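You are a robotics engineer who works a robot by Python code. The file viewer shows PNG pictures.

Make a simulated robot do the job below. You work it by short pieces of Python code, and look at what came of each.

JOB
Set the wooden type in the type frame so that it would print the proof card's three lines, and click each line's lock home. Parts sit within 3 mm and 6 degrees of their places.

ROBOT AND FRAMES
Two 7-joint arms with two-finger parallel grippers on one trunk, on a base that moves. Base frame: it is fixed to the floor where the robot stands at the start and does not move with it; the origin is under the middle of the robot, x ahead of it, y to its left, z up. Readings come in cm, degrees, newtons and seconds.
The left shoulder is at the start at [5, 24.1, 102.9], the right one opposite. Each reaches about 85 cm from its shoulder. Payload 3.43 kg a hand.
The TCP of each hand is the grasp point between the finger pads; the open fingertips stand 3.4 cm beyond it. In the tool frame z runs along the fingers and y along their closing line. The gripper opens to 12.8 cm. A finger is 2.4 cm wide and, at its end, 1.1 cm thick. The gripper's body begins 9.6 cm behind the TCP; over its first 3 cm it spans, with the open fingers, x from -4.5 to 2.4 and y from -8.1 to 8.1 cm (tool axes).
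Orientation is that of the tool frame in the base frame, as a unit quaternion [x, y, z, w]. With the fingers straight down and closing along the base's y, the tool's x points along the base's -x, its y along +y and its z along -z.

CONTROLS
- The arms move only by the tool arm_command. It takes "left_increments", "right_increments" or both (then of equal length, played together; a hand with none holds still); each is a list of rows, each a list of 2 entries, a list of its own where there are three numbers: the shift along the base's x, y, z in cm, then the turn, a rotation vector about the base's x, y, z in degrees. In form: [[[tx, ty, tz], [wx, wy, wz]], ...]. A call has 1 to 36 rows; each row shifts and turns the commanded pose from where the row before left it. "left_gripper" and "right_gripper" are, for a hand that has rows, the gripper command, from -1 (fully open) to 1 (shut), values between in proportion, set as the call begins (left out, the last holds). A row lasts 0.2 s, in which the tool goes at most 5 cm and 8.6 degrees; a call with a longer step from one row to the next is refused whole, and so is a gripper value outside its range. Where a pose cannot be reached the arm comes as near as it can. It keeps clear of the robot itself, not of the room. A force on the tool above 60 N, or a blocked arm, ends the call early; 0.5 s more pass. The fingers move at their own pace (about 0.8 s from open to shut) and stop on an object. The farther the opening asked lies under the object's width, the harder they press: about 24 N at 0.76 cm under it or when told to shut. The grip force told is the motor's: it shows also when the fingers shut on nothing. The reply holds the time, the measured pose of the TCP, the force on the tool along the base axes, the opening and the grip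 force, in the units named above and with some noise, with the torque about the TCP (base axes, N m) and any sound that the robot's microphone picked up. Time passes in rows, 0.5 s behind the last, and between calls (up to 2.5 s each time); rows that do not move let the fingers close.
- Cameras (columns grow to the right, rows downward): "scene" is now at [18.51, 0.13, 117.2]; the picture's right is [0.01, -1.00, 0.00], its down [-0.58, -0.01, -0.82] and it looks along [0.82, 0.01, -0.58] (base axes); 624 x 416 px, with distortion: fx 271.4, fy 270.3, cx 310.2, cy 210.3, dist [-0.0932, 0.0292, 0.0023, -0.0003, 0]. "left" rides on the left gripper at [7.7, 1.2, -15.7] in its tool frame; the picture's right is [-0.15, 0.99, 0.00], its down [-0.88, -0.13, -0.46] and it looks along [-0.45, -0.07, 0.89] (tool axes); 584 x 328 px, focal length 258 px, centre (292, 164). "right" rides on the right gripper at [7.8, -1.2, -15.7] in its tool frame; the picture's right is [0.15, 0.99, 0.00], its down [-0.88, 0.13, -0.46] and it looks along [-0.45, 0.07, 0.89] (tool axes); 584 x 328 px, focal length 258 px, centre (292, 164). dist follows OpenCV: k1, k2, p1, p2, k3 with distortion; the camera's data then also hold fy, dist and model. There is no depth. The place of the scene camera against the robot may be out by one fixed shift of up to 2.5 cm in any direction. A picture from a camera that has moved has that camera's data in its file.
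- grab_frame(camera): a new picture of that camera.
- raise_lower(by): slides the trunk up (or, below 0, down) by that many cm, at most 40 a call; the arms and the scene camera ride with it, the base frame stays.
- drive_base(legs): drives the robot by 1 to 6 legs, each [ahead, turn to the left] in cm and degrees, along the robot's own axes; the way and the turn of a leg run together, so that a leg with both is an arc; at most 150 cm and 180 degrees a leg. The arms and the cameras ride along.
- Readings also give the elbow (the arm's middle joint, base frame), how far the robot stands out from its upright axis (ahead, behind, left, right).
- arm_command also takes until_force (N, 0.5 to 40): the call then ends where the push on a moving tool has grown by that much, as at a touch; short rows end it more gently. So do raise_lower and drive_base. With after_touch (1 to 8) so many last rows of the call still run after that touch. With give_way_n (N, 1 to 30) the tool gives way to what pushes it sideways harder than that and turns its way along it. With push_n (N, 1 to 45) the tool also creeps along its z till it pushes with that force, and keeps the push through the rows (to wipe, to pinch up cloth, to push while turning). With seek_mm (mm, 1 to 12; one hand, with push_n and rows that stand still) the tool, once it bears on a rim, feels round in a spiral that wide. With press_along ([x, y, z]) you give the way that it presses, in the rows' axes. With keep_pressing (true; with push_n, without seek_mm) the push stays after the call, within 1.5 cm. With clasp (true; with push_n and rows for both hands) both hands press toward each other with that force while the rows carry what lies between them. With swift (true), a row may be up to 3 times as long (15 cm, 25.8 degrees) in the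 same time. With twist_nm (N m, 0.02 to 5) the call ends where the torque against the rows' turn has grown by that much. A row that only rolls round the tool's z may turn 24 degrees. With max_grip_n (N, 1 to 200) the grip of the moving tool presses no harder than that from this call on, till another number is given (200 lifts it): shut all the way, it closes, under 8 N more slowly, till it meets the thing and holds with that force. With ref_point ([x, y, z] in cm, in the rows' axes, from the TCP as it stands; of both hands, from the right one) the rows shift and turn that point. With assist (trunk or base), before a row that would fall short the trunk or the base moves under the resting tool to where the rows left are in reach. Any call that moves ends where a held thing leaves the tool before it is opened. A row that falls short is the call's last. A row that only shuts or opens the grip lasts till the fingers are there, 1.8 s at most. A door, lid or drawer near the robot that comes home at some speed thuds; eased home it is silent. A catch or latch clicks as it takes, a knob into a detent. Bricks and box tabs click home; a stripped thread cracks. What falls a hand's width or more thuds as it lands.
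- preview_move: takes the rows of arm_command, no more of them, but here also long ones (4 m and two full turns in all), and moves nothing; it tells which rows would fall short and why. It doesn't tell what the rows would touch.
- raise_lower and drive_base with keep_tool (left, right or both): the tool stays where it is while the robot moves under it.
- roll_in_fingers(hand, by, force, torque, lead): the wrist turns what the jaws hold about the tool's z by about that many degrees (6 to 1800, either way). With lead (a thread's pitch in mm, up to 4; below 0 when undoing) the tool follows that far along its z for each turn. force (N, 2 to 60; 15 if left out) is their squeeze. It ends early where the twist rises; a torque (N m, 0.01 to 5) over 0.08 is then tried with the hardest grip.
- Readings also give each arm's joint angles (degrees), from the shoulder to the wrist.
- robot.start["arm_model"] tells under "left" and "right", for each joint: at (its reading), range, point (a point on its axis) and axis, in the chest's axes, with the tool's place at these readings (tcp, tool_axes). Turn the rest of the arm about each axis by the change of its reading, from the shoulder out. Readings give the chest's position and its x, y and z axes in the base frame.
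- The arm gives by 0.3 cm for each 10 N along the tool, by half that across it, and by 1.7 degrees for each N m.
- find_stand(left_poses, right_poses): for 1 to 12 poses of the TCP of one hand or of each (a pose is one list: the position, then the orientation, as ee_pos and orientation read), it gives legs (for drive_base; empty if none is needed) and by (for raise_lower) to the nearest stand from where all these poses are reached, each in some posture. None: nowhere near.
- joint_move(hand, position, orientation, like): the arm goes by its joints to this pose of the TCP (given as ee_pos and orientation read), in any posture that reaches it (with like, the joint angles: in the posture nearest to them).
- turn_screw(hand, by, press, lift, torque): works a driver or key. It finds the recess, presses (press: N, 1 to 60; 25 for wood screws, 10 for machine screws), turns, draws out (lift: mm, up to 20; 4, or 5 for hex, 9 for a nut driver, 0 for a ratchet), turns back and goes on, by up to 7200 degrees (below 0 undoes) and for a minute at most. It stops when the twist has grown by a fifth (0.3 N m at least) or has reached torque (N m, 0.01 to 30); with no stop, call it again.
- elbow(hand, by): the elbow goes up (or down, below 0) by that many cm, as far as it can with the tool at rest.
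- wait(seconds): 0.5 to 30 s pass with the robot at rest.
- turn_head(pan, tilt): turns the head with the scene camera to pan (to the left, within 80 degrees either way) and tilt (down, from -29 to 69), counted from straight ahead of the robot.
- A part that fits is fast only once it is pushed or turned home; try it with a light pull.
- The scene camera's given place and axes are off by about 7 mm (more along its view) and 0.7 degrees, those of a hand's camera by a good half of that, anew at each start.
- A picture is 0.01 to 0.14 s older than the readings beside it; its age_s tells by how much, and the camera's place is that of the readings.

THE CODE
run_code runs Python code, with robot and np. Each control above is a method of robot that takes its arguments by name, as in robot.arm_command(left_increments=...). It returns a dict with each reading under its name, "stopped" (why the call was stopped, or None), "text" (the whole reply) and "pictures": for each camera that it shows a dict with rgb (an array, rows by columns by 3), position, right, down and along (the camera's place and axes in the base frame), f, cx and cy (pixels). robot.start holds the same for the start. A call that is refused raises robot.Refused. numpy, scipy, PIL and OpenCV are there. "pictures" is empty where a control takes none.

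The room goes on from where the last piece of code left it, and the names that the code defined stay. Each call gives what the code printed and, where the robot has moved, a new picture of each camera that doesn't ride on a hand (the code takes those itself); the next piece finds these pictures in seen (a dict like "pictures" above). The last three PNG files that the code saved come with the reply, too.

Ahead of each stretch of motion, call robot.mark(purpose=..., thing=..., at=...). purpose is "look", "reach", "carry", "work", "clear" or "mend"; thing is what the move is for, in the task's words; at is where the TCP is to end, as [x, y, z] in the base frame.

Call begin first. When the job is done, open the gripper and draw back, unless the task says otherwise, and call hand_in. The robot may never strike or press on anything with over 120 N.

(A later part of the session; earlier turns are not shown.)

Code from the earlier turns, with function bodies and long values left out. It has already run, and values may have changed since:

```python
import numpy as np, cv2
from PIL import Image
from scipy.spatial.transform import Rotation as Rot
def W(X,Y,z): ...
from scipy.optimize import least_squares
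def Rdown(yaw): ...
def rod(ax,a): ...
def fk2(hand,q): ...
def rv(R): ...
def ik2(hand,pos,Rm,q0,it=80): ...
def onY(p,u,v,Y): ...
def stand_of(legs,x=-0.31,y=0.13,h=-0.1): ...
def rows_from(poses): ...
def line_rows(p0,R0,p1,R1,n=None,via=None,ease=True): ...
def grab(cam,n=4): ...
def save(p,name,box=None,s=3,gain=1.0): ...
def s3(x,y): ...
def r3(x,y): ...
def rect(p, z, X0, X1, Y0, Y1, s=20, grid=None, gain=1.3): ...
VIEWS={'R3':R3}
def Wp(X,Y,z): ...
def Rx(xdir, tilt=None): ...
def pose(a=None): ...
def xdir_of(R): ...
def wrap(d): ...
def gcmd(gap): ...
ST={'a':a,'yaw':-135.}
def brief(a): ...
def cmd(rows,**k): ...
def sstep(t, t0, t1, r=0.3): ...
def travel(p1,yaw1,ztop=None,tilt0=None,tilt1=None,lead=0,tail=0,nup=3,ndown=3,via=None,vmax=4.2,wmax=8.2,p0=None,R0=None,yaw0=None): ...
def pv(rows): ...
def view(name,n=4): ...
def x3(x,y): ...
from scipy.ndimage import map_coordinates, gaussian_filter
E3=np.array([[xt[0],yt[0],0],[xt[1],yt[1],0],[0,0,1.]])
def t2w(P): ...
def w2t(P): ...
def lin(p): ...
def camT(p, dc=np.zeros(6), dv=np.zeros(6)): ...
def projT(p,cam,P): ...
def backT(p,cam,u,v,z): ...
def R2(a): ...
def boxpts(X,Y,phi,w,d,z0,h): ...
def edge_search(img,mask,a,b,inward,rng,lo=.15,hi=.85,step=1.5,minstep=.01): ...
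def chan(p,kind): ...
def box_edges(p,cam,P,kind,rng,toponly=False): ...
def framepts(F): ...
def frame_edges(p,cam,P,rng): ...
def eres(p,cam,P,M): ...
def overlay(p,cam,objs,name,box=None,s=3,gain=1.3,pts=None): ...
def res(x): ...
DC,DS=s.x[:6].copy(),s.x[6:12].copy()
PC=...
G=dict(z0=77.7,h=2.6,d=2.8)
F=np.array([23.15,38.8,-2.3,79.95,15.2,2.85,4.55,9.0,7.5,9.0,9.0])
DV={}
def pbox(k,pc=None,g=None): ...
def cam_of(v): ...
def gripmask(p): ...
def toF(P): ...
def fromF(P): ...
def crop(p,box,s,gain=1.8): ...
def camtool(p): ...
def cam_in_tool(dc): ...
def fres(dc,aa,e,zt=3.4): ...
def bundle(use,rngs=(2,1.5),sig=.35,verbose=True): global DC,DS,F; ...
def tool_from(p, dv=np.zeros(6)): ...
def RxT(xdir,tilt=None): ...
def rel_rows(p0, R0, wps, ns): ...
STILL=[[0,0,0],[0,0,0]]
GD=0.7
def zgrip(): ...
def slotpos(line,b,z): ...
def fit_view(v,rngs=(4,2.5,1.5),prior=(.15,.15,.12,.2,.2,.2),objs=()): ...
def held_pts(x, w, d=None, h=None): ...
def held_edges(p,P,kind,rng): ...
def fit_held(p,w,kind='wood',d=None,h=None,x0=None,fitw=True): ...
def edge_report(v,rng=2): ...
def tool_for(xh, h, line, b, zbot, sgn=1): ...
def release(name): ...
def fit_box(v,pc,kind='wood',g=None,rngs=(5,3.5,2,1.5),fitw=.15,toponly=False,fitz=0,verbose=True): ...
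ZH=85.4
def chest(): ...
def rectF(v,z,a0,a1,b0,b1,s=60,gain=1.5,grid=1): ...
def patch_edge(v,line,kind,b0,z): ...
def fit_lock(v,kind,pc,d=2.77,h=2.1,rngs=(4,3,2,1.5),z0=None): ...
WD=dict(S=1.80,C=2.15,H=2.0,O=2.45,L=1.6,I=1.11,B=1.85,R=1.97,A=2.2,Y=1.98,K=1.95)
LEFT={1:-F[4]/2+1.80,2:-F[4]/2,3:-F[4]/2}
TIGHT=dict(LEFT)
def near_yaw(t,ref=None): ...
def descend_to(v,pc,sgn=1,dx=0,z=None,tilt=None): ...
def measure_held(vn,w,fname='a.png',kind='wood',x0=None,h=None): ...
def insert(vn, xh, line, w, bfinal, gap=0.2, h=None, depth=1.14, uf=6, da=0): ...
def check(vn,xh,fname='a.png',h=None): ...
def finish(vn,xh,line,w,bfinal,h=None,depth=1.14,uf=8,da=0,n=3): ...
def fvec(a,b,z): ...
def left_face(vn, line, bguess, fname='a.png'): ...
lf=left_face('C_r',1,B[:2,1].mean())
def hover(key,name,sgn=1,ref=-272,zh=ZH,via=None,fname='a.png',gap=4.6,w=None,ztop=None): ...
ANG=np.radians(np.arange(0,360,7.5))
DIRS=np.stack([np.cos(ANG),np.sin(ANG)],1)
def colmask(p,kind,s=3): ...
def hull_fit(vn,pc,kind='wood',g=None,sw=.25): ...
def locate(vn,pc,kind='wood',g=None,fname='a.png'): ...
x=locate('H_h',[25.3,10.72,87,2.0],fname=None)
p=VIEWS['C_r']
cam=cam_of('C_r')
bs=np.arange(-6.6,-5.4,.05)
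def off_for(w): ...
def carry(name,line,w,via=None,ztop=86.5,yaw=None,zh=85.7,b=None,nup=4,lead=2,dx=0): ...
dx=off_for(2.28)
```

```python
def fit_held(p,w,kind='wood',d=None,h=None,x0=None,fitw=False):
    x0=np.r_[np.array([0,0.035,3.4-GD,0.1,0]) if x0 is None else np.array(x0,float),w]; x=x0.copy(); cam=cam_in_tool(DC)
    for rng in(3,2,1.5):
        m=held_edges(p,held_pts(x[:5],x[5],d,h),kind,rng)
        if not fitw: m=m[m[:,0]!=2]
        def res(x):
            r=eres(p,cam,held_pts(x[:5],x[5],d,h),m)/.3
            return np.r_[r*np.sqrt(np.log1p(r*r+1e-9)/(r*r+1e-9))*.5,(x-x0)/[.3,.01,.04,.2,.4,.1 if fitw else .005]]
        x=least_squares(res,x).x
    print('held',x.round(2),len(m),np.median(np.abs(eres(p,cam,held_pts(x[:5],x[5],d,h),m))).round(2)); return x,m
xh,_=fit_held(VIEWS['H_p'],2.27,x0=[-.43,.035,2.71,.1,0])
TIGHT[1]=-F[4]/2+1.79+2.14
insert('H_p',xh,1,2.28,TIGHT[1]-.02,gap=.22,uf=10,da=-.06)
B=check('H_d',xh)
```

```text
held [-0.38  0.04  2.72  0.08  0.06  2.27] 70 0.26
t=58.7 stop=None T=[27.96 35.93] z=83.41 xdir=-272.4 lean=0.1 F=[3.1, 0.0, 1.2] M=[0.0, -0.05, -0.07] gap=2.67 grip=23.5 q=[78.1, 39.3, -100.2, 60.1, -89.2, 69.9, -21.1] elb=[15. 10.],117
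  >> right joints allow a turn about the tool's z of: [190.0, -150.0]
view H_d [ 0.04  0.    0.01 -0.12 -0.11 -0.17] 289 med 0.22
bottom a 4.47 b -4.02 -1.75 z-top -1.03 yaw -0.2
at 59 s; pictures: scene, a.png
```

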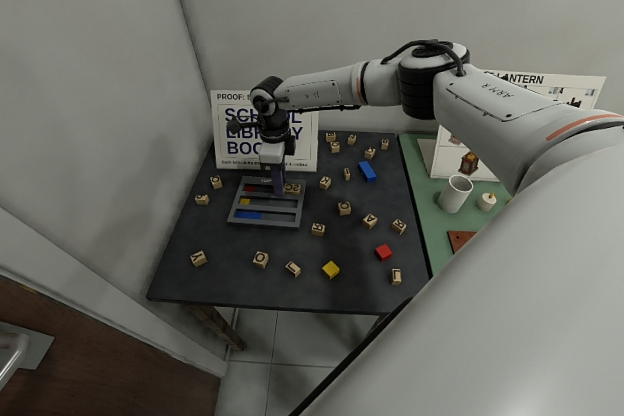

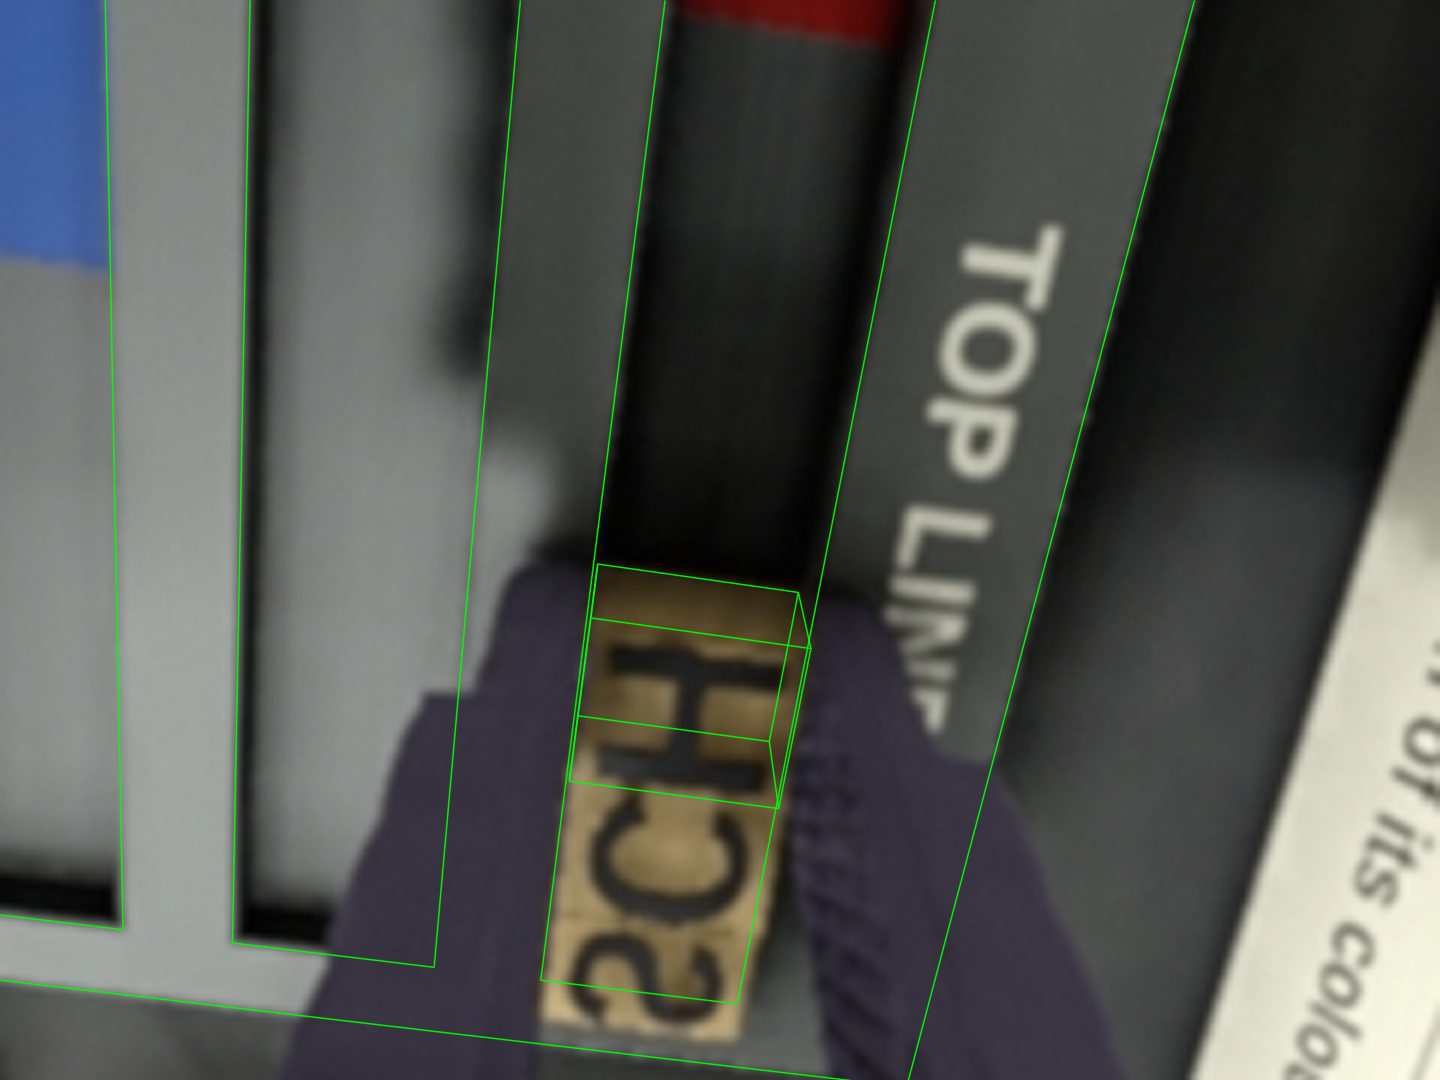

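```python
def let_go(name,key,line,B,fname='a.png'):
    release(name); vn=key+'_r'; view(vn); fit_view(vn); LEFT[line]=left_face(vn,line,B[:2,1].mean(),fname); print('LEFT',line,round(LEFT[line],2),'from the end',round(LEFT[line]+F[4]/2,2))
def hover(key,name,sgn=1,ref=-272,zh=ZH,via=None,fname='b.png',gap=4.6,ztop=None,dx=0):
    X,Y,phi,w0=PC[key]; yaw=near_yaw(phi+90*sgn,ref)
    rows=travel(t2w(np.array([X,Y,zh])+RxT(yaw)[:,0]*dx),yaw,via=via,ztop=ztop)
    if not pv(rows): return None
    robot.mark(purpose='reach',thing=name,at=Wp(X,Y,zgrip()).round(1).tolist())
    cmd(rows,right_gripper=gcmd(gap)); vn=key+'_h'; view(vn)
    return locate(vn,PC[key],fname=fname)
let_go('type H','H',1,B)
x=hover('O1','type O',dx=off_for(2.42))
```

```text
t=60.3 stop=None T=[27.91 35.86] z=85.88 xdir=-272.6 lean=0.1 F=[-0.5, 1.0, 0.3] M=[0.02, 0.01, 0.01] gap=3.48 grip=0.1 q=[80.7, 41.1, -99.8, 63.4, -89.3, 72.6, -19.7] elb=[15. 10.],118
  >> right joints allow a turn about the tool's z of: [190.0, -150.0]
view H_r [-0.01 -0.04  0.07 -0.16 -0.17 -0.1 ] 255 med 0.21
left face [-1.68 -2.25 -2.25 -1.66 -2.25 -2.25 -1.66]
LEFT 1 -2.25 from the end 5.62
preview 8 every row is in reach
t=62.3 stop=None T=[ 7.19 38.74] z=85.42 xdir=-283.1 lean=0.3 F=[-0.2, 0.3, -1.1] M=[-0.02, -0.01, 0.02] gap=4.6 grip=0.0 q=[81.1, 39.1, -103.7, 101.3, -100.9, 72.7, 32.8] elb=[15. 11.],118
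  >> right joints allow a turn about the tool's z of: [140.0, -200.0]
hull [  7.14  38.07 -14.87   2.19   0.55] rms 0.58
fit [  7.1   38.04 -13.41   2.19   0.  ] 27 edges 3 med 0.1
at 62 s; pictures: scene, a.png, b.png
```

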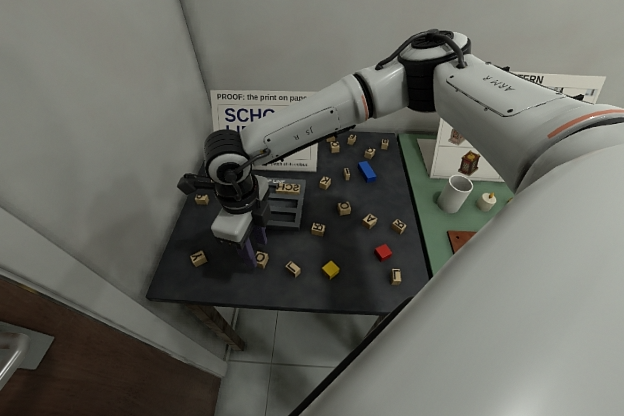

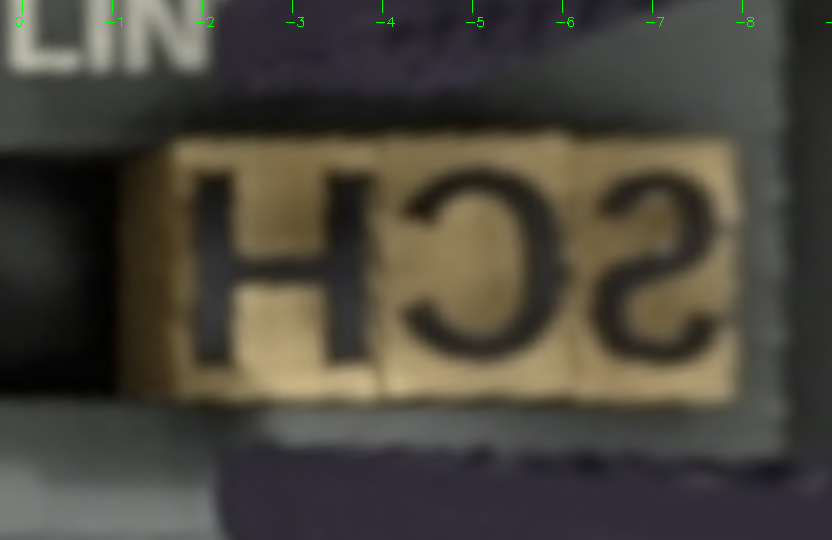

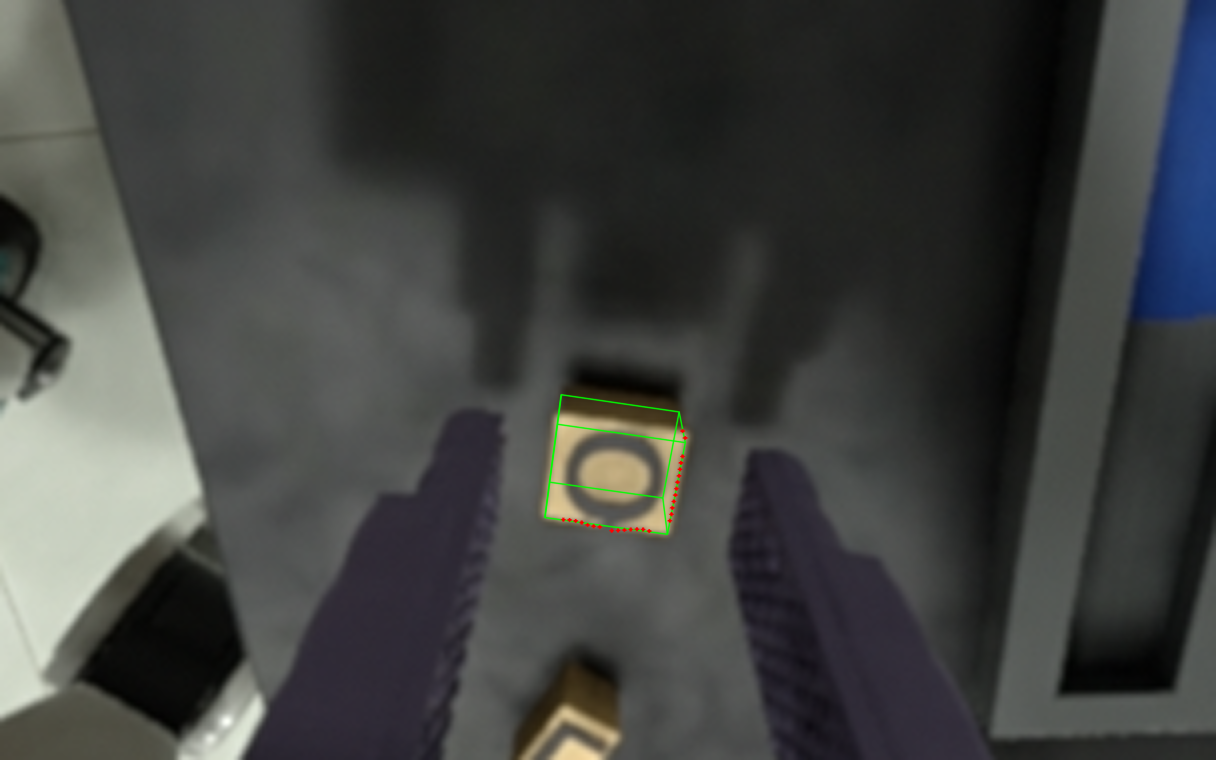

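```python
def left_face(vn,line,bguess,fname='a.png'):
    p=VIEWS[vn];cam=cam_of(vn); z=F[3]-1.2+G['h']; bs=np.arange(bguess-.3,bguess+.35,.01); img=chan(p,'wood'); out=[]
    for da in(-1.2,-1.1,1.1,1.2):
        uv=projT(p,cam,np.array([slotpos(line,b,z)+R2(F[2])@[da,0,0] for b in bs])); pr=map_coordinates(img,[uv[:,1],uv[:,0]],order=3,prefilter=False)
        out.append(bs[np.argmin(np.gradient(pr))])
    print('left face',np.round(out,2),'expected',round(bguess,2))
    if fname: Image.fromarray(rectF(vn,z,(2-line)*F[6]-2.5,(2-line)*F[6]+2.5,-9,max(bguess+2,-2),70,1.3)).save(fname)
    return float(np.median(out))
LEFT[1]=left_face('H_r',1,-1.72,None)
def top_edges(p,cam,P,kind,rng):
    uv=projT(p,cam,P); img=chan(p,kind); out=[]; c=uv[:4].mean(0)
    for i,j in((0,1),(1,2),(2,3),(3,0)):
        for s,q,nr in edge_search(img,p['mask'],uv[i],uv[j],c-uv[i],rng,.1,.9,1.2,minstep=.006): out.append((i,j,s,q[0],q[1],nr[0],nr[1]))
    return out
def locate(vn,pc,kind='wood',g=None,fname='a.png',sw=.03):
    g=g or G; x0=hull_fit(vn,pc,kind,g,sw=sw); x=x0.copy(); p=VIEWS[vn]; cam=cam_of(vn)
    B=lambda x:boxpts(x[0],x[1],x[2],x[3],g['d'],g['z0'],g['h'])
    for rng in(1.8,1.2,1.0):
        m=np.array(top_edges(p,cam,B(x),kind,rng)+[e for e in box_edges(p,cam,B(x),kind,rng) if e[1]>3])
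        def res(x):
            r=eres(p,cam,B(x),m)/.3; return np.r_[r*np.sqrt(np.log1p(r*r+1e-9)/(r*r+1e-9))*.6,(x-x0)/[.3,.3,4,max(sw,.03)]]
        x=least_squares(res,x).x
    print('fit',x.round(2),len(m),'edges',len(set(map(tuple,m[:,:2]))),'med',np.median(np.abs(eres(p,cam,B(x),m))).round(2),'moved',np.round(x[:3]-np.array(pc)[:3],2))
    if fname: overlay(p,cam,[B(x)],fname,(170,40,414,200),4,pts=m[:,3:5])
    return x
PC['O1']=locate('O1_h',[7.03,38.18,-13.1,2.42],fname='b.png')
dx=off_for(2.42)
descend_to('O1_h',PC['O1'],dx=dx)
carry('type O',1,2.43,dx=dx)
xh=measure_held('O1_p',2.42,x0=[-dx,0.035,2.7,0.1,0])
```

```text
left face [-1.72 -1.7  -1.67 -1.7 ] expected -1.72
hull [  7.14  38.07 -14.34   2.38  -0.08] rms 0.63
fit [  7.12  38.16 -13.32   2.4 ] 88 edges 5 med 0.13 moved [ 0.09 -0.02 -0.22]
correction [-0.07 -0.4  -2.96] [ 0.1 -0.  -0.1]
t=63.2 stop=None T=[ 7.14 38.34] z=82.35 xdir=-283.1 lean=0.3 F=[-0.1, 0.1, -0.2] M=[-0.03, -0.03, -0.02] gap=4.6 grip=0.2 q=[79.3, 38.2, -106.7, 99.3, -102.6, 68.7, 32.7] elb=[15. 11.],118
  >> right joints allow a turn about the tool's z of: [140.0, -200.0]
preview 10 every row is in reach
t=66.5 stop=None T=[27.97 38.65] z=85.69 xdir=-272.7 lean=0.4 F=[0.1, -0.1, 0.2] M=[0.03, -0.02, -0.02] gap=2.68 grip=23.9 q=[80.5, 35.7, -99.5, 57.0, -88.5, 72.9, -20.5] elb=[15. 13.],118
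  >> right joints allow a turn about the tool's z of: [190.0, -150.0]
view O1_p [ 0.06 -0.01 -0.03 -0.07 -0.19 -0.17] 268 med 0.21
held [-0.33  0.04  2.71  0.11  0.04  2.42] 55 0.16
bottom a 4.26 b -1.37 1.07 z-top 1.34 yaw -0.5
at 67 s; pictures: scene, b.png, a.png
```

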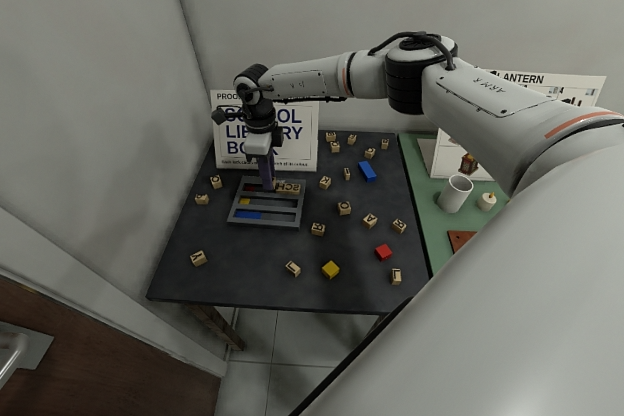

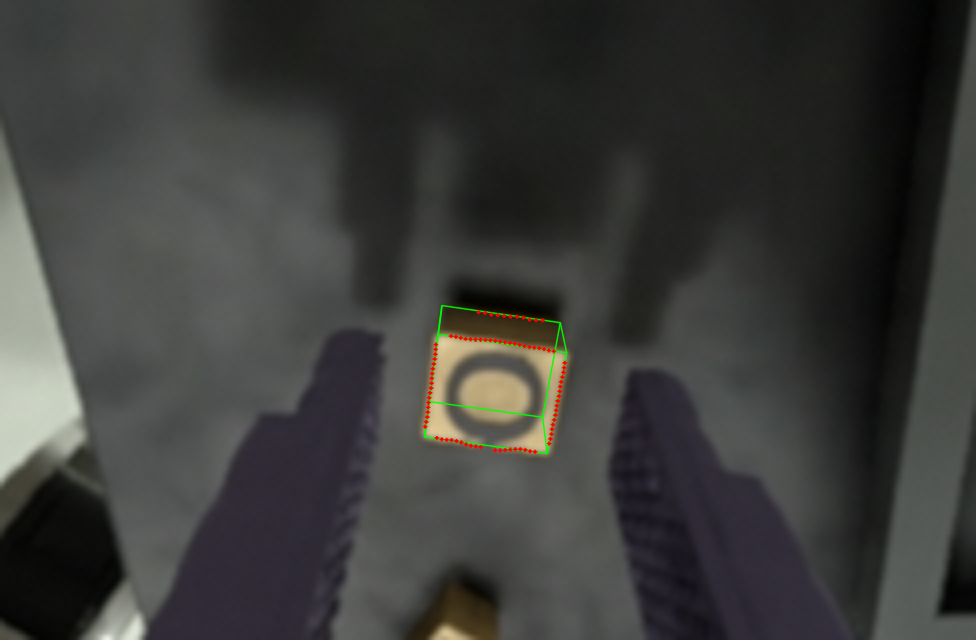

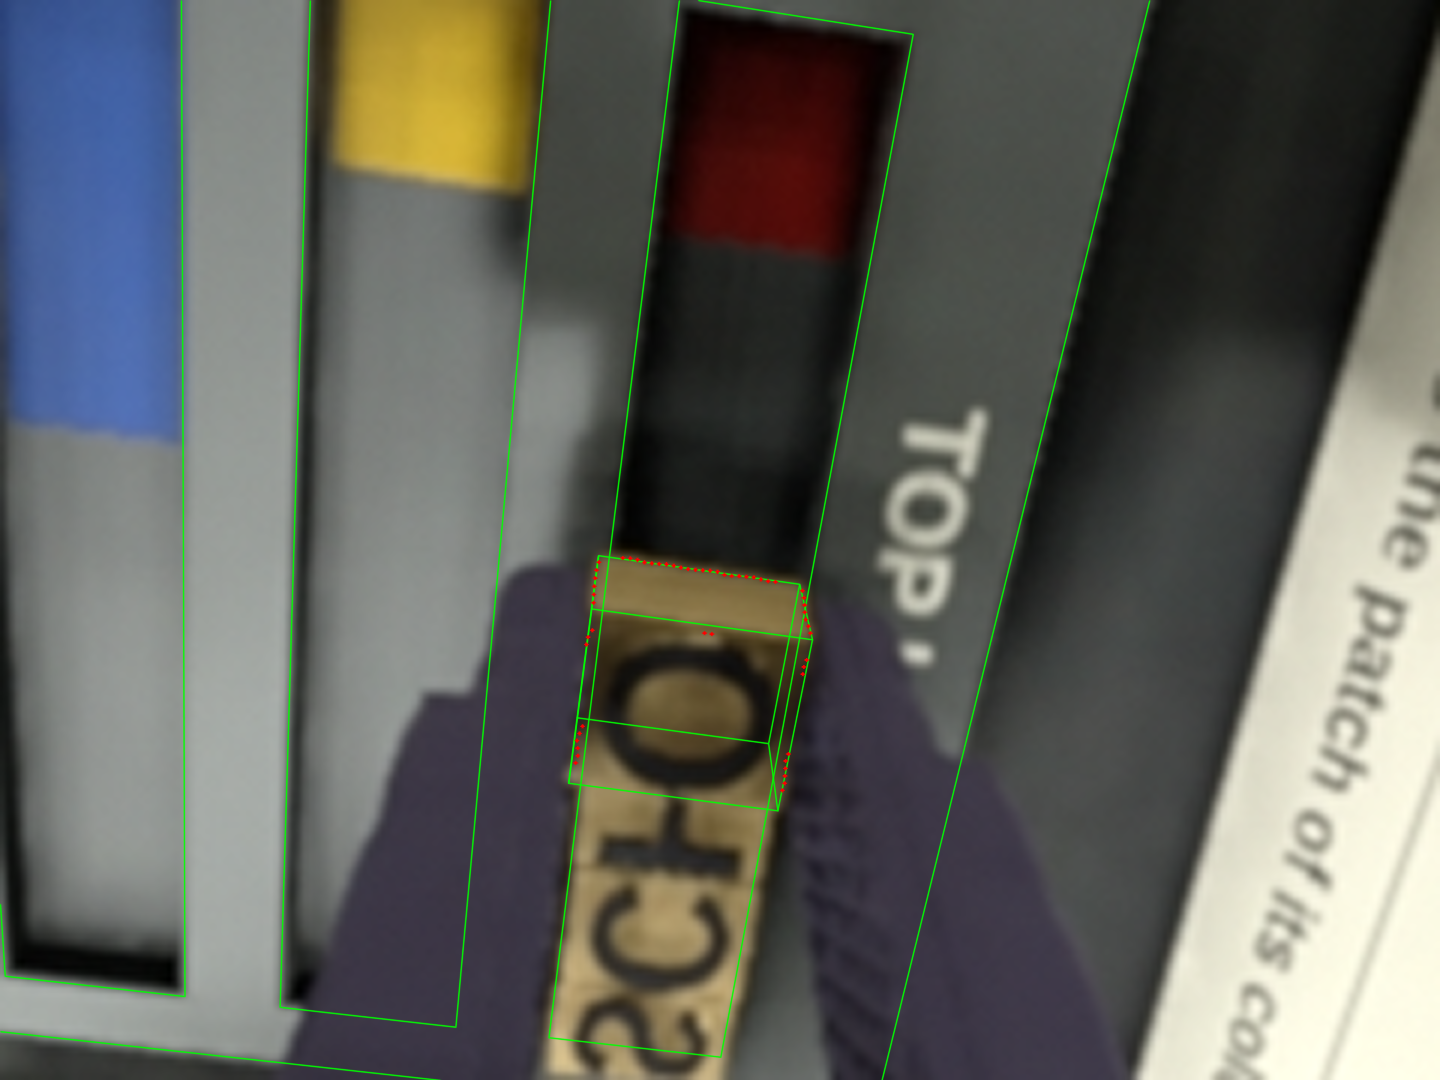

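```python
def set_in(key,name,line,w,xh,gap=.2,push=.02,fname='a.png'):
    a=insert(key+'_p',xh,line,w,LEFT[line]-push,gap=gap,uf=10,da=-.02)
    B=check(key+'_d',xh,None); dz=B[:,2].mean()-F[3]; g=B[2:,1].mean()-LEFT[line]
    Fv=R2(F[2]).T@E3.T@np.array(a['right_force']); print('force a,b,z',Fv.round(1),'gap',round(g,2))
    ok=dz<-.9 and g<.13
    if not ok: check(key+'_d',xh,fname); print('NOT SEATED')
    return B,ok
B,ok=set_in('O1','type O',1,2.43,xh)
if ok:
    let_go('type O','O1',1,B)
    PC['O2'][3]=2.42
    x=hover('O2','type O',dx=off_for(2.42),ref=-290)
```

```text
t=68.5 stop=None T=[28.03 38.27] z=83.35 xdir=-272.3 lean=0.4 F=[0.1, 0.8, -0.2] M=[0.02, 0.01, -0.03] gap=2.68 grip=23.9 q=[77.9, 34.9, -99.6, 54.5, -88.7, 70.4, -22.5] elb=[14. 13.],117
  >> right joints allow a turn about the tool's z of: [190.0, -140.0]
view O1_d [ 0.09 -0.07  0.04 -0.02 -0.15 -0.02] 270 med 0.22
bottom a 4.54 b -1.76 0.66 z-top -1.08 yaw -0.0
force a,b,z [-0.2  0.8 -0.2] gap -0.06
t=70.1 stop=None T=[28.16 38.05] z=85.85 xdir=-272.4 lean=0.6 F=[-0.3, 0.4, -1.1] M=[-0.01, 0.01, 0.0] gap=3.52 grip=0.1 q=[80.5, 36.7, -99.2, 57.9, -88.7, 73.0, -21.1] elb=[15. 12.],118
  >> right joints allow a turn about the tool's z of: [190.0, -150.0]
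view O1_r [ 0.01  0.04  0.08 -0.03 -0.14 -0.1 ] 253 med 0.19
left face [0.7  0.71 0.7  0.71] expected 0.66
LEFT 1 0.71 from the end 8.58
preview 12 every row is in reach
t=72.9 stop=None T=[23.3  19.43] z=85.44 xdir=-345.6 lean=0.5 F=[-0.6, 0.7, 0.4] M=[-0.01, 0.02, -0.01] gap=4.62 grip=0.0 q=[79.9, 72.6, -102.8, 98.1, -96.2, 67.9, 57.6] elb=[13. -7.],120
  >> right joints allow a turn about the tool's z of: [110.0, -230.0]
hull [ 22.99  18.87 -76.79   2.38   0.13] rms 0.54
fit [ 23.    18.87 -75.53   2.39] 98 edges 6 med 0.14 moved [ 0.14 -0.19  0.36]
at 73 s; pictures: scene, a.png, b.png
```

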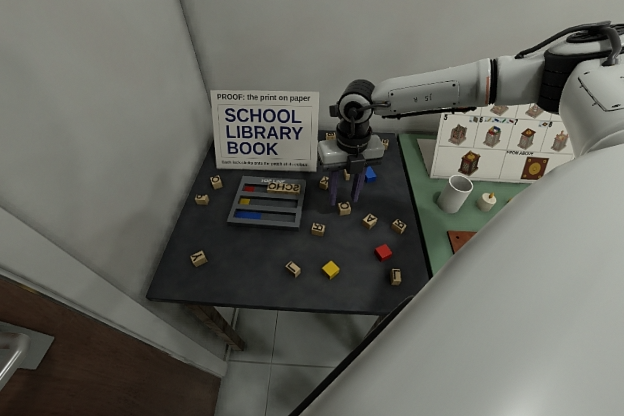

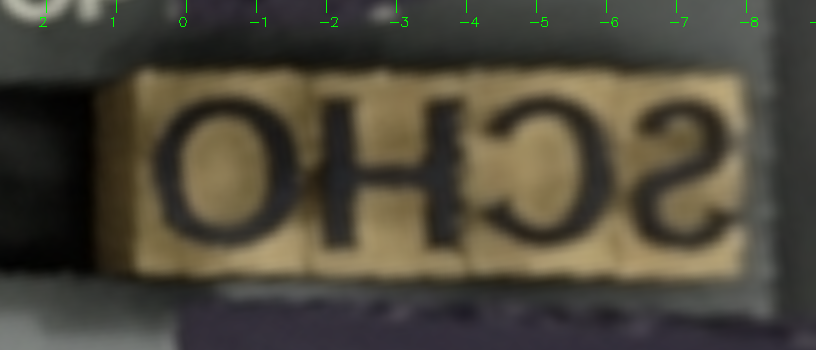

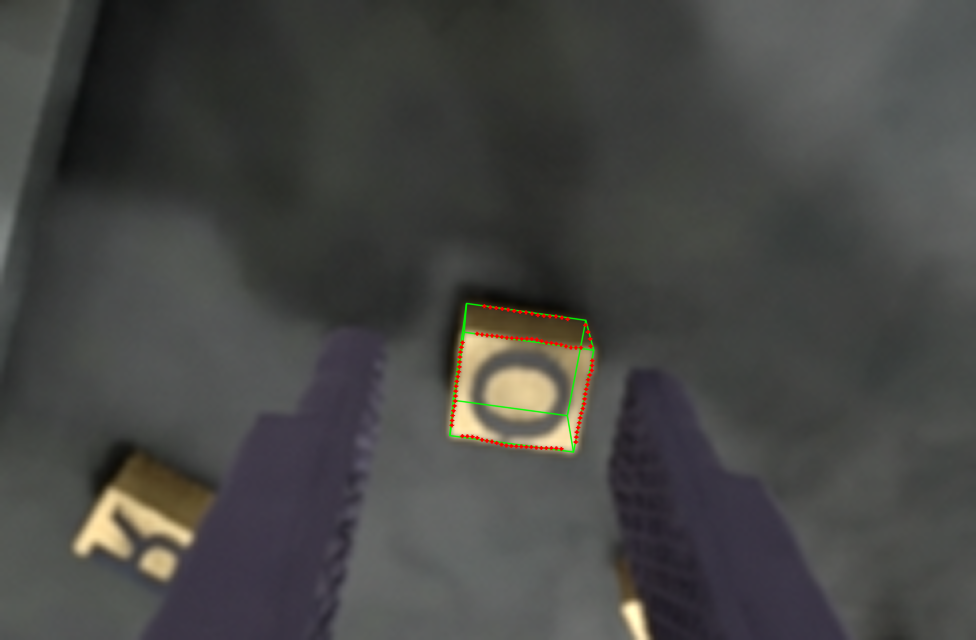

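```python
PC['O2']=x
def carry(name,line,w,via=None,ztop=86.5,yaw=None,zh=85.7,b=None,nup=4,lead=2,dx=0,tilt1=None):
    b=LEFT[line]+w/2+.2 if b is None else b; tgt=slotpos(line,b+dx,zh)-R2(F[2])@[.03,0,0]
    rows=travel(t2w(tgt),-270+F[2] if yaw is None else yaw,ztop=ztop,lead=lead,nup=nup,ndown=3,via=via,tilt1=tilt1)
    if not pv(rows): raise RuntimeError('short')
    robot.mark(purpose='carry',thing=f'{name} to line {line}',at=t2w(slotpos(line,b+dx-.2,83.3)).round(1).tolist())
    a=cmd([STILL]+rows,right_gripper=gcmd(2.0))
    if a['stopped'] or not 2.5<a['right_finger_gap']<2.85: raise RuntimeError('grip')
    return a
def pick_and_set(key,name,line,w,**kw):
    dx=off_for(w); descend_to(key+'_h',PC[key],dx=dx); carry(name,line,w,dx=dx,**kw)
    xh=measure_held(key+'_p',w-.01,x0=[-dx,0.035,2.7,0.1,0],fname='c.png')
    if abs(xh[0]+dx)>.25: raise RuntimeError('in hand')
    B,ok=set_in(key,name,line,w,xh); ST['xh']=xh
    if ok: let_go(name,key,line,B)
    return ok
ok=pick_and_set('O2','type O',1,2.41)
X,Y,phi,w=PC['L2']; print(PC['L2'])
p0,R0_=pose(); dx=off_for(1.64)
r1_=travel(Wp(X+0,Y-dx,85.0),near_yaw(phi-90,-272)); pv(r1_)
pg=Wp(X,Y-dx,82.5); yw=near_yaw(phi-90,-272)
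r2_=travel(t2w(slotpos(1,LEFT[1]+1.7,85.7)),-450+F[2],ztop=86.3,lead=2,nup=4,p0=pg,R0=Rx(yw),yaw0=yw); print(len(r1_),len(r2_))
def merge(rows,k=2):
    out=[]
    for i in range(0,len(rows),k):
        t=np.sum([r[0] for r in rows[i:i+k]],0); R=np.eye(3)
        for r in rows[i:i+k]: R=Rot.from_rotvec(np.radians(r[1])).as_matrix()@R
        out.append([t.tolist(),np.degrees(rv(R)).tolist()])
    return out
pv(merge(r1_)+[[[0,0,-2.5],[0,0,0]]]+merge(r2_)+[[[0,0,-2.5],[0,0,0]]])
```

```text
correction [-0.06 -0.57 -2.79] [-0.4 -0.1  0.2]
t=73.8 stop=None T=[23.21 18.7 ] z=82.63 xdir=-345.8 lean=0.3 F=[-0.2, -0.1, -0.2] M=[0.01, 0.02, -0.01] gap=4.62 grip=0.1 q=[76.6, 71.6, -103.9, 95.9, -97.4, 64.3, 57.1] elb=[13. -7.],120
  >> right joints allow a turn about the tool's z of: [110.0, -230.0]
preview 14 every row is in reach
t=77.7 stop=None T=[28.1  41.27] z=85.75 xdir=-272.1 lean=0.1 F=[-0.1, 0.6, 0.3] M=[-0.02, -0.02, 0.03] gap=2.71 grip=23.2 q=[79.5, 29.3, -97.7, 47.8, -88.4, 74.4, -23.9] elb=[14. 16.],118
  >> right joints allow a turn about the tool's z of: [190.0, -140.0]
view O2_p [ 0.11 -0.17  0.08 -0.12 -0.21 -0.07] 209 med 0.21
held [-0.28  0.03  2.71  0.06  0.02  2.4 ] 50 0.2
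bottom a 4.4 b 1.32 3.73 z-top 1.4 yaw 0.1
t=79.7 stop=None T=[28.23 40.73] z=83.39 xdir=-272.3 lean=0.0 F=[-1.5, 2.1, 4.2] M=[0.0, 0.06, -0.01] gap=2.71 grip=23.5 q=[76.9, 28.7, -97.7, 45.5, -88.4, 72.0, -25.4] elb=[13. 17.],116
  >> right joints allow a turn about the tool's z of: [190.0, -140.0]
view O2_d [ 0.1  -0.02 -0.03  0.16 -0.29 -0.04] 225 med 0.22
bottom a 4.54 b 0.75 3.15 z-top -1.04 yaw -0.1
force a,b,z [-2.2  1.4  4.2] gap 0.04
t=81.8 stop=None T=[28.15 40.49] z=85.73 xdir=-272.3 lean=0.1 F=[0.5, 0.4, -0.9] M=[-0.01, 0.03, 0.0] gap=3.47 grip=0.1 q=[79.4, 30.8, -97.6, 49.8, -88.7, 74.2, -23.4] elb=[14. 15.],118
  >> right joints allow a turn about the tool's z of: [190.0, -140.0]
view O2_r [ 0.05 -0.02  0.09 -0.12 -0.18 -0.06] 240 med 0.22
left face [3.08 3.09 3.14 3.13] expected 3.15
LEFT 1 3.11 from the end 10.98
[  4.16886452   8.2012891  176.88376413   1.6151127 ]
preview 13 every row is in reach
13 27
preview 23 every row is in reach
at 82 s; pictures: scene, c.png, a.png
```

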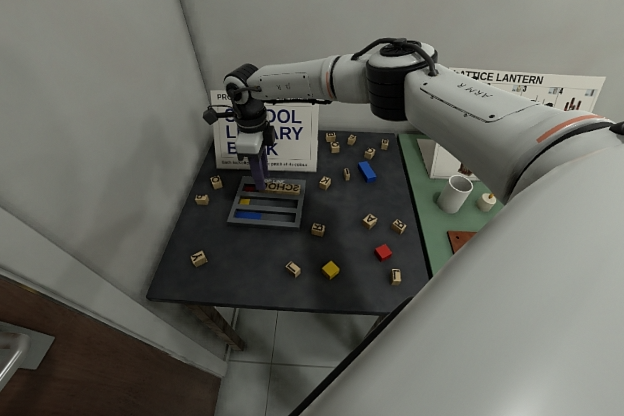

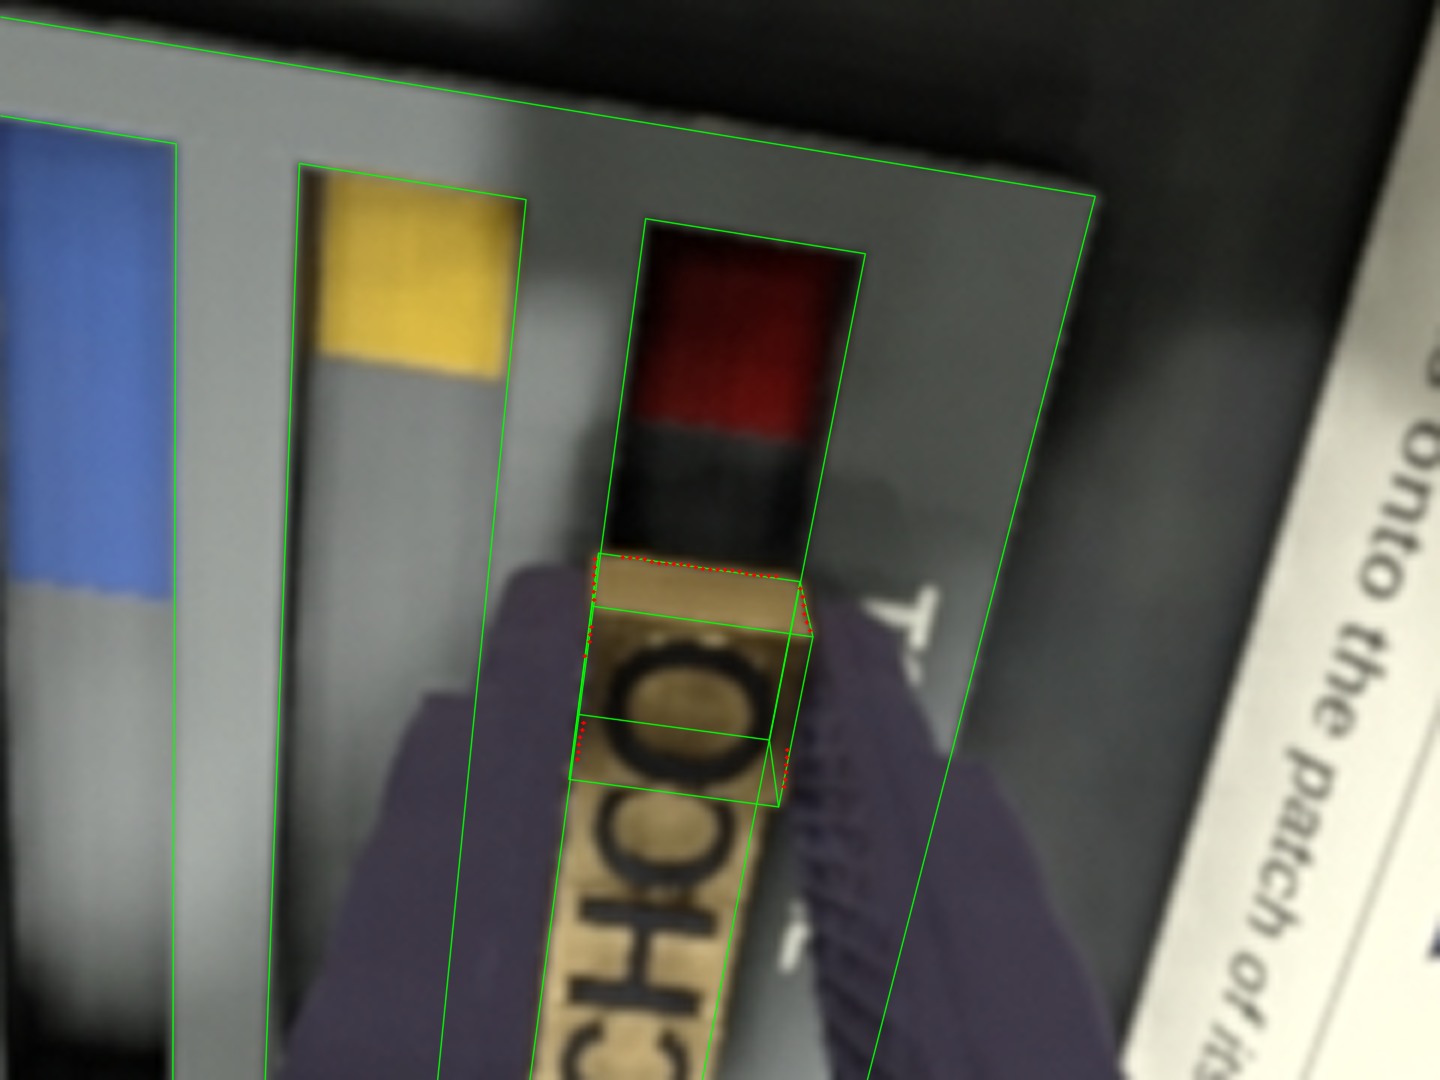

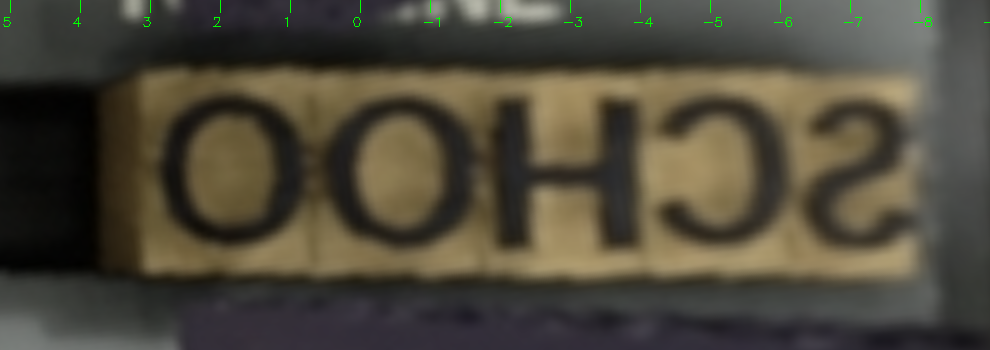

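```python
Fold=F.copy(); DCold=DC.copy()
USE2={'R3':['F'],'v1':['F','S','O1','R1'],'v2':['F','S','O1','R1'],'h1':['F','R1'],'C_p':['F'],'H_r':['F'],'O1_r':['F'],'O2_p':['F'],'O2_r':['F'],'O2_d':['F'],'O1_h':['F','O1']}
PCsave={k:np.array(v) for k,v in PC.items()}; Gs=dict(G)
M=bundle(USE2,rngs=(2.2,1.5))
for v in('O2_p','O2_r'): edge_report(v)
```

```text
DC [-0.24 -0.08  0.28 -0.03  0.1   0.12] sd [0.03 0.03 0.07 0.05 0.06 0.1 ] DS [-0. -0.  0. -0.  0. -0.]
{'z0': 77.82, 'h': 2.097, 'd': 2.746} [0.08 0.03 0.02]
F [23.69 38.92 -2.36 79.58 15.71  2.98  4.51  8.8   7.38  8.99  8.99] [0.02 0.03 0.11 0.07]
O1 [  7.06  38.19 -13.3    2.4 ]
R1 [  15.99   25.55 -103.22    1.94]
S [  4.55  44.34 -48.04   1.76]
R3 [-0.02  0.01  0.01 -0.02 -0.04 -0.  ] {'F': (159, 0.08)}
v1 [ 0.05 -0.01 -0.02 -0.02  0.05  0.03] {'F': (209, 0.13), 'S': (17, 0.12), 'O1': (19, 0.31), 'R1': (40, 0.19)}
v2 [-0.06  0.03  0.02  0.04 -0.   -0.01] {'F': (263, 0.18), 'S': (41, 0.11), 'O1': (51, 0.12), 'R1': (75, 0.1)}
h1 [ 0.01  0.04 -0.09 -0.01  0.03 -0.03] {'F': (282, 0.15), 'R1': (36, 0.14)}
C_p [ 0.02  0.05  0.04 -0.06  0.05 -0.04] {'F': (283, 0.12)}
H_r [-0.05  0.    0.02 -0.03 -0.03 -0.01] {'F': (256, 0.12)}
O1_r [-0.02  0.05  0.03 -0.   -0.02 -0.02] {'F': (255, 0.11)}
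O2_p [ 0.03 -0.09  0.04  0.02 -0.    0.04] {'F': (210, 0.14)}
O2_r [-0.    0.02  0.05 -0.03 -0.02  0.01] {'F': (242, 0.12)}
O2_d [ 0.01 -0.04 -0.09  0.06 -0.03  0.04] {'F': (221, 0.13)}
O1_h [-0.05 -0.01  0.01  0.02 -0.03 -0.03] {'F': (323, 0.19), 'O1': (40, 0.15)}
O2_p outer left 53 model 8.99 meas 8.99 [(-4.7, -0.01), (0.6, -0.01), (6.0, 0.09)]
O2_p outer near 46 model -7.38 meas -7.38 [(-4.5, 0.01), (1.9, 0.0), (6.8, -0.01)]
O2_p outer far 23 model 8.80 meas 8.81 [(2.6, 0.01), (5.5, 0.02), (7.9, 0.02)]
O2_p s2 near 28 model -1.49 meas -1.50 [(-3.8, -0.01), (0.4, -0.01), (3.7, -0.02)]
O2_p s2 far 7 model 1.49 meas 1.54 [(3.3, 0.05), (4.2, 0.06), (4.9, 0.03)]
O2_p s3 near 26 model -5.99 meas -6.00 [(-5.5, 0.0), (-1.4, -0.01), (2.5, -0.01)]
O2_p s3 right 12 model -7.85 meas -7.84 [(-5.4, 0.02), (-4.5, 0.01), (-3.6, 0.03)]
O2_p s3 far 20 model -3.02 meas -3.00 [(-5.9, -0.02), (-2.6, 0.03), (0.2, 0.07)]
O2_r outer left 54 model 8.99 meas 9.00 [(-4.8, -0.01), (0.5, 0.01), (5.9, 0.06)]
O2_r outer near 48 model -7.38 meas -7.37 [(-5.0, 0.01), (1.6, 0.0), (6.7, 0.0)]
O2_r outer right 7 model -8.99 meas -8.98 [(-6.2, 0.01), (-4.8, 0.02), (-3.7, 0.02)]
O2_r outer far 27 model 8.80 meas 8.80 [(-2.2, -0.01), (4.8, 0.01), (7.6, 0.02)]
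O2_r s1 near 4 model 3.02 meas 3.03 [(3.9, -0.0), (4.5, 0.01), (4.8, 0.02)]
O2_r s1 far 5 model 5.99 meas 5.99 [(3.9, 0.01), (4.6, -0.01), (5.1, -0.0)]
O2_r s2 near 24 model -1.49 meas -1.50 [(-2.0, -0.02), (1.2, -0.02), (4.1, -0.01)]
O2_r s2 far 9 model 1.49 meas 1.52 [(2.8, 0.03), (3.9, 0.04), (4.9, 0.04)]
O2_r s3 near 29 model -5.99 meas -6.00 [(-5.3, -0.01), (-0.9, -0.01), (4.0, -0.0)]
O2_r s3 right 12 model -7.85 meas -7.86 [(-5.4, -0.0), (-4.5, 0.0), (-3.6, -0.01)]
O2_r s3 far 21 model -3.02 meas -3.02 [(-6.0, -0.02), (-2.8, 0.0), (0.1, 0.02)]
at 82 s; pictures: none, as the robot has not moved
```

```python
DS=np.array([-0.25,-0.18,0.18,0.17,-0.09,-0.16]); G.update(z0=77.78,h=2.1,d=2.77)
for k in PCsave: PC[k]=PCsave[k]
HY=0.03
def held_loose(vn,w,x0):
    p=VIEWS[vn]; x0=np.r_[x0,w]; x=x0.copy(); cam=cam_in_tool(DC)
    for rng in(2,1.5):
        m=held_edges(p,held_pts(x[:5],x[5]),'wood',rng); m=m[m[:,0]!=2]
        x=least_squares(lambda x:np.r_[np.tanh(eres(p,cam,held_pts(x[:5],x[5]),m)/.6),(x-x0)/[.3,.2,.04,1,.4,.005]],x).x
    return x
for hv,dv_,w,x0,note in(('h1','p2',1.78,0,'far -1.1'),('C_p','C_d',2.14,-.09,'far -2.2'),('C_p','C_e',2.14,-.09,'-0.3'),('H_p','H_d',2.27,-.38,'near +2.9'),('O1_p','O1_d',2.41,-.33,'-0.2'),('O2_p','O2_d',2.41,-.28,'far -2.2')):
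    xx=held_loose(hv,w,[x0,.03,2.71,0,0]); DV[dv_]=np.zeros(6); fit_view(dv_); pt,Rt=tool_from(VIEWS[dv_],DV[dv_]); xx2=xx.copy(); xx2[1]=HY; B=toF(held_pts(xx2[:5],w)@Rt.T+pt)[4:]
    print(hv,xx.round(2),'a',B[:,0].mean().round(3),'z',(B[:,2].mean()-F[3]).round(2),note)
LEFT[1]=left_face('O2_r',1,3.1,None); LEFT[2]=LEFT[3]=-F[4]/2
for v in('O1_p','O2_p','O2_r'): fit_view(v); print(patch_edge(v,1,'red',4.9,F[3]-1.2),patch_edge(v,2,'yellow',5.2,F[3]-1.2),patch_edge(v,3,'blue',1.1,F[3]-1.2))
```

```text
view p2 [-0.06 -0.06 -0.04 -0.08 -0.02  0.03] 322 med 0.15
h1 [-0.01  0.02  2.72  0.14  0.02  1.78] a 4.541 z -1.08 far -1.1
view C_d [-0.03  0.09 -0.07 -0.11 -0.03 -0.08] 300 med 0.14
C_p [-0.09  0.01  2.73  0.2   0.1   2.14] a 4.537 z -0.23 far -2.2
view C_e [ 0.08 -0.04 -0.03 -0.04  0.03  0.02] 314 med 0.14
C_p [-0.09  0.01  2.73  0.2   0.1   2.14] a 4.54 z -1.05 -0.3
view H_d [ 0.03  0.01 -0.05 -0.08 -0.01 -0.09] 290 med 0.12
H_p [-0.38  0.04  2.73 -0.67  0.04  2.27] a 4.479 z -1.04 near +2.9
view O1_d [ 0.08 -0.04  0.01  0.05 -0.09  0.09] 276 med 0.11
O1_p [-0.33  0.02  2.72  0.12  0.03  2.41] a 4.545 z -1.11 -0.2
view O2_d [ 0.04  0.   -0.08  0.18 -0.09  0.07] 225 med 0.12
O2_p [-0.3   0.02  2.72 -0.46  0.03  2.41] a 4.546 z -1.05 far -2.2
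left face [3.08 3.08 3.13 3.12] expected 3.1
view O1_p [ 0.04  0.03 -0.06  0.02 -0.09 -0.08] 269 med 0.12
[4.96 4.98 4.98 4.98] [5.24 5.24 5.24 5.24] [1.1 1.1 1.1 1.1]
view O2_p [ 0.08 -0.14  0.05 -0.06 -0.11 -0.01] 211 med 0.12
[5.   5.   4.98 4.98] [5.26 5.26 5.28 5.26] [1.1  1.1  1.1  1.12]
view O2_r [ 0.02  0.01  0.06 -0.05 -0.07 -0.01] 241 med 0.12
[5.   5.   5.06 5.02] [5.24 5.26 5.24 5.26] [1.1  1.1  1.08 1.1 ]
at 82 s; pictures: none, as the robot has not moved
```

```python
ST['sgn']=1
_tool_for=tool_for
def tool_for(xh,h,line,b,zbot,sgn=None): return _tool_for(xh,h,line,b,zbot,ST['sgn'])
def check(vn,xh,fname='a.png',h=None):
    v=view(vn,3); DV[vn]=np.zeros(6); fit_view(vn,rngs=(3,1.5)); pt,Rt=tool_from(v,DV[vn]); Pw=held_pts(xh[:5],xh[5],None,h)@Rt.T+pt; B=toF(Pw)[4:]
    if ST['sgn']<0: B=B[[2,3,0,1]]
    print('bottom a',B[:,0].mean().round(2),'b',B[2:,1].mean().round(2),B[:2,1].mean().round(2),'z-top',(B[:,2].mean()-F[3]).round(2),'yaw',round(np.degrees(np.arctan2(*(B[0]-B[1])[[1,0]])),1))
    if fname: overlay(v,cam_of(vn),[framepts(F),Pw],fname,(180,30,420,210),5,1.5)
    return B
def set_in(key,name,line,w,xh,gap=.2,push=.02,fname='a.png'):
    a=insert(key+'_p',xh,line,w,LEFT[line]-push,gap=gap,uf=10,da=0)
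    B=check(key+'_d',xh,None); dz=B[:,2].mean()-F[3]; g=B[2:,1].mean()-LEFT[line]
    Fv=R2(F[2]).T@E3.T@np.array(a['right_force']); print('force a,b,z',Fv.round(1),'gap',round(g,2))
    ok=dz<-.9 and g<.15
    if not ok: check(key+'_d',xh,fname); print('NOT SEATED')
    return B,ok
def pick_and_set(key,name,line,w,sgn=1,push=.02,**kw):
    ST['sgn']=sgn; dx=off_for(w); descend_to(key+'_h',PC[key],sgn=sgn,dx=dx*sgn); carry(name,line,w,dx=dx,yaw=F[2]+(-270 if sgn>0 else -450),**kw)
    xh=measure_held(key+'_p',w-.01,x0=[-dx*sgn,HY,2.71,0.1,0],fname='c.png'); ST['xh']=xh
    if abs(xh[0]+dx*sgn)>.25: raise RuntimeError('in hand')
    B,ok=set_in(key,name,line,w,xh,push=push)
    if ok: let_go(name,key,line,B)
    return ok
PC['L2'][3]=1.62
x=hover('L2','type L',sgn=-1,dx=-off_for(1.63),zh=85.0,ztop=85.7)
```

```text
preview 13 every row is in reach
t=84.9 stop=None T=[4.17 7.47] z=85.12 xdir=-272.8 lean=0.2 F=[0.1, -0.1, 0.3] M=[0.02, 0.01, 0.02] gap=4.59 grip=0.0 q=[68.4, 101.7, -110.1, 140.9, -121.9, 61.5, 4.3] elb=[  3. -19.],124
  >> right joints allow a turn about the tool's z of: [170.0, -180.0]
hull [4.2500e+00 8.2400e+00 1.7777e+02 1.6000e+00 1.3000e-01] rms 0.5
fit [  4.2    8.28 176.45   1.61] 68 edges 6 med 0.12 moved [ 0.03  0.08 -0.44]
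at 85 s; pictures: scene, b.png
```

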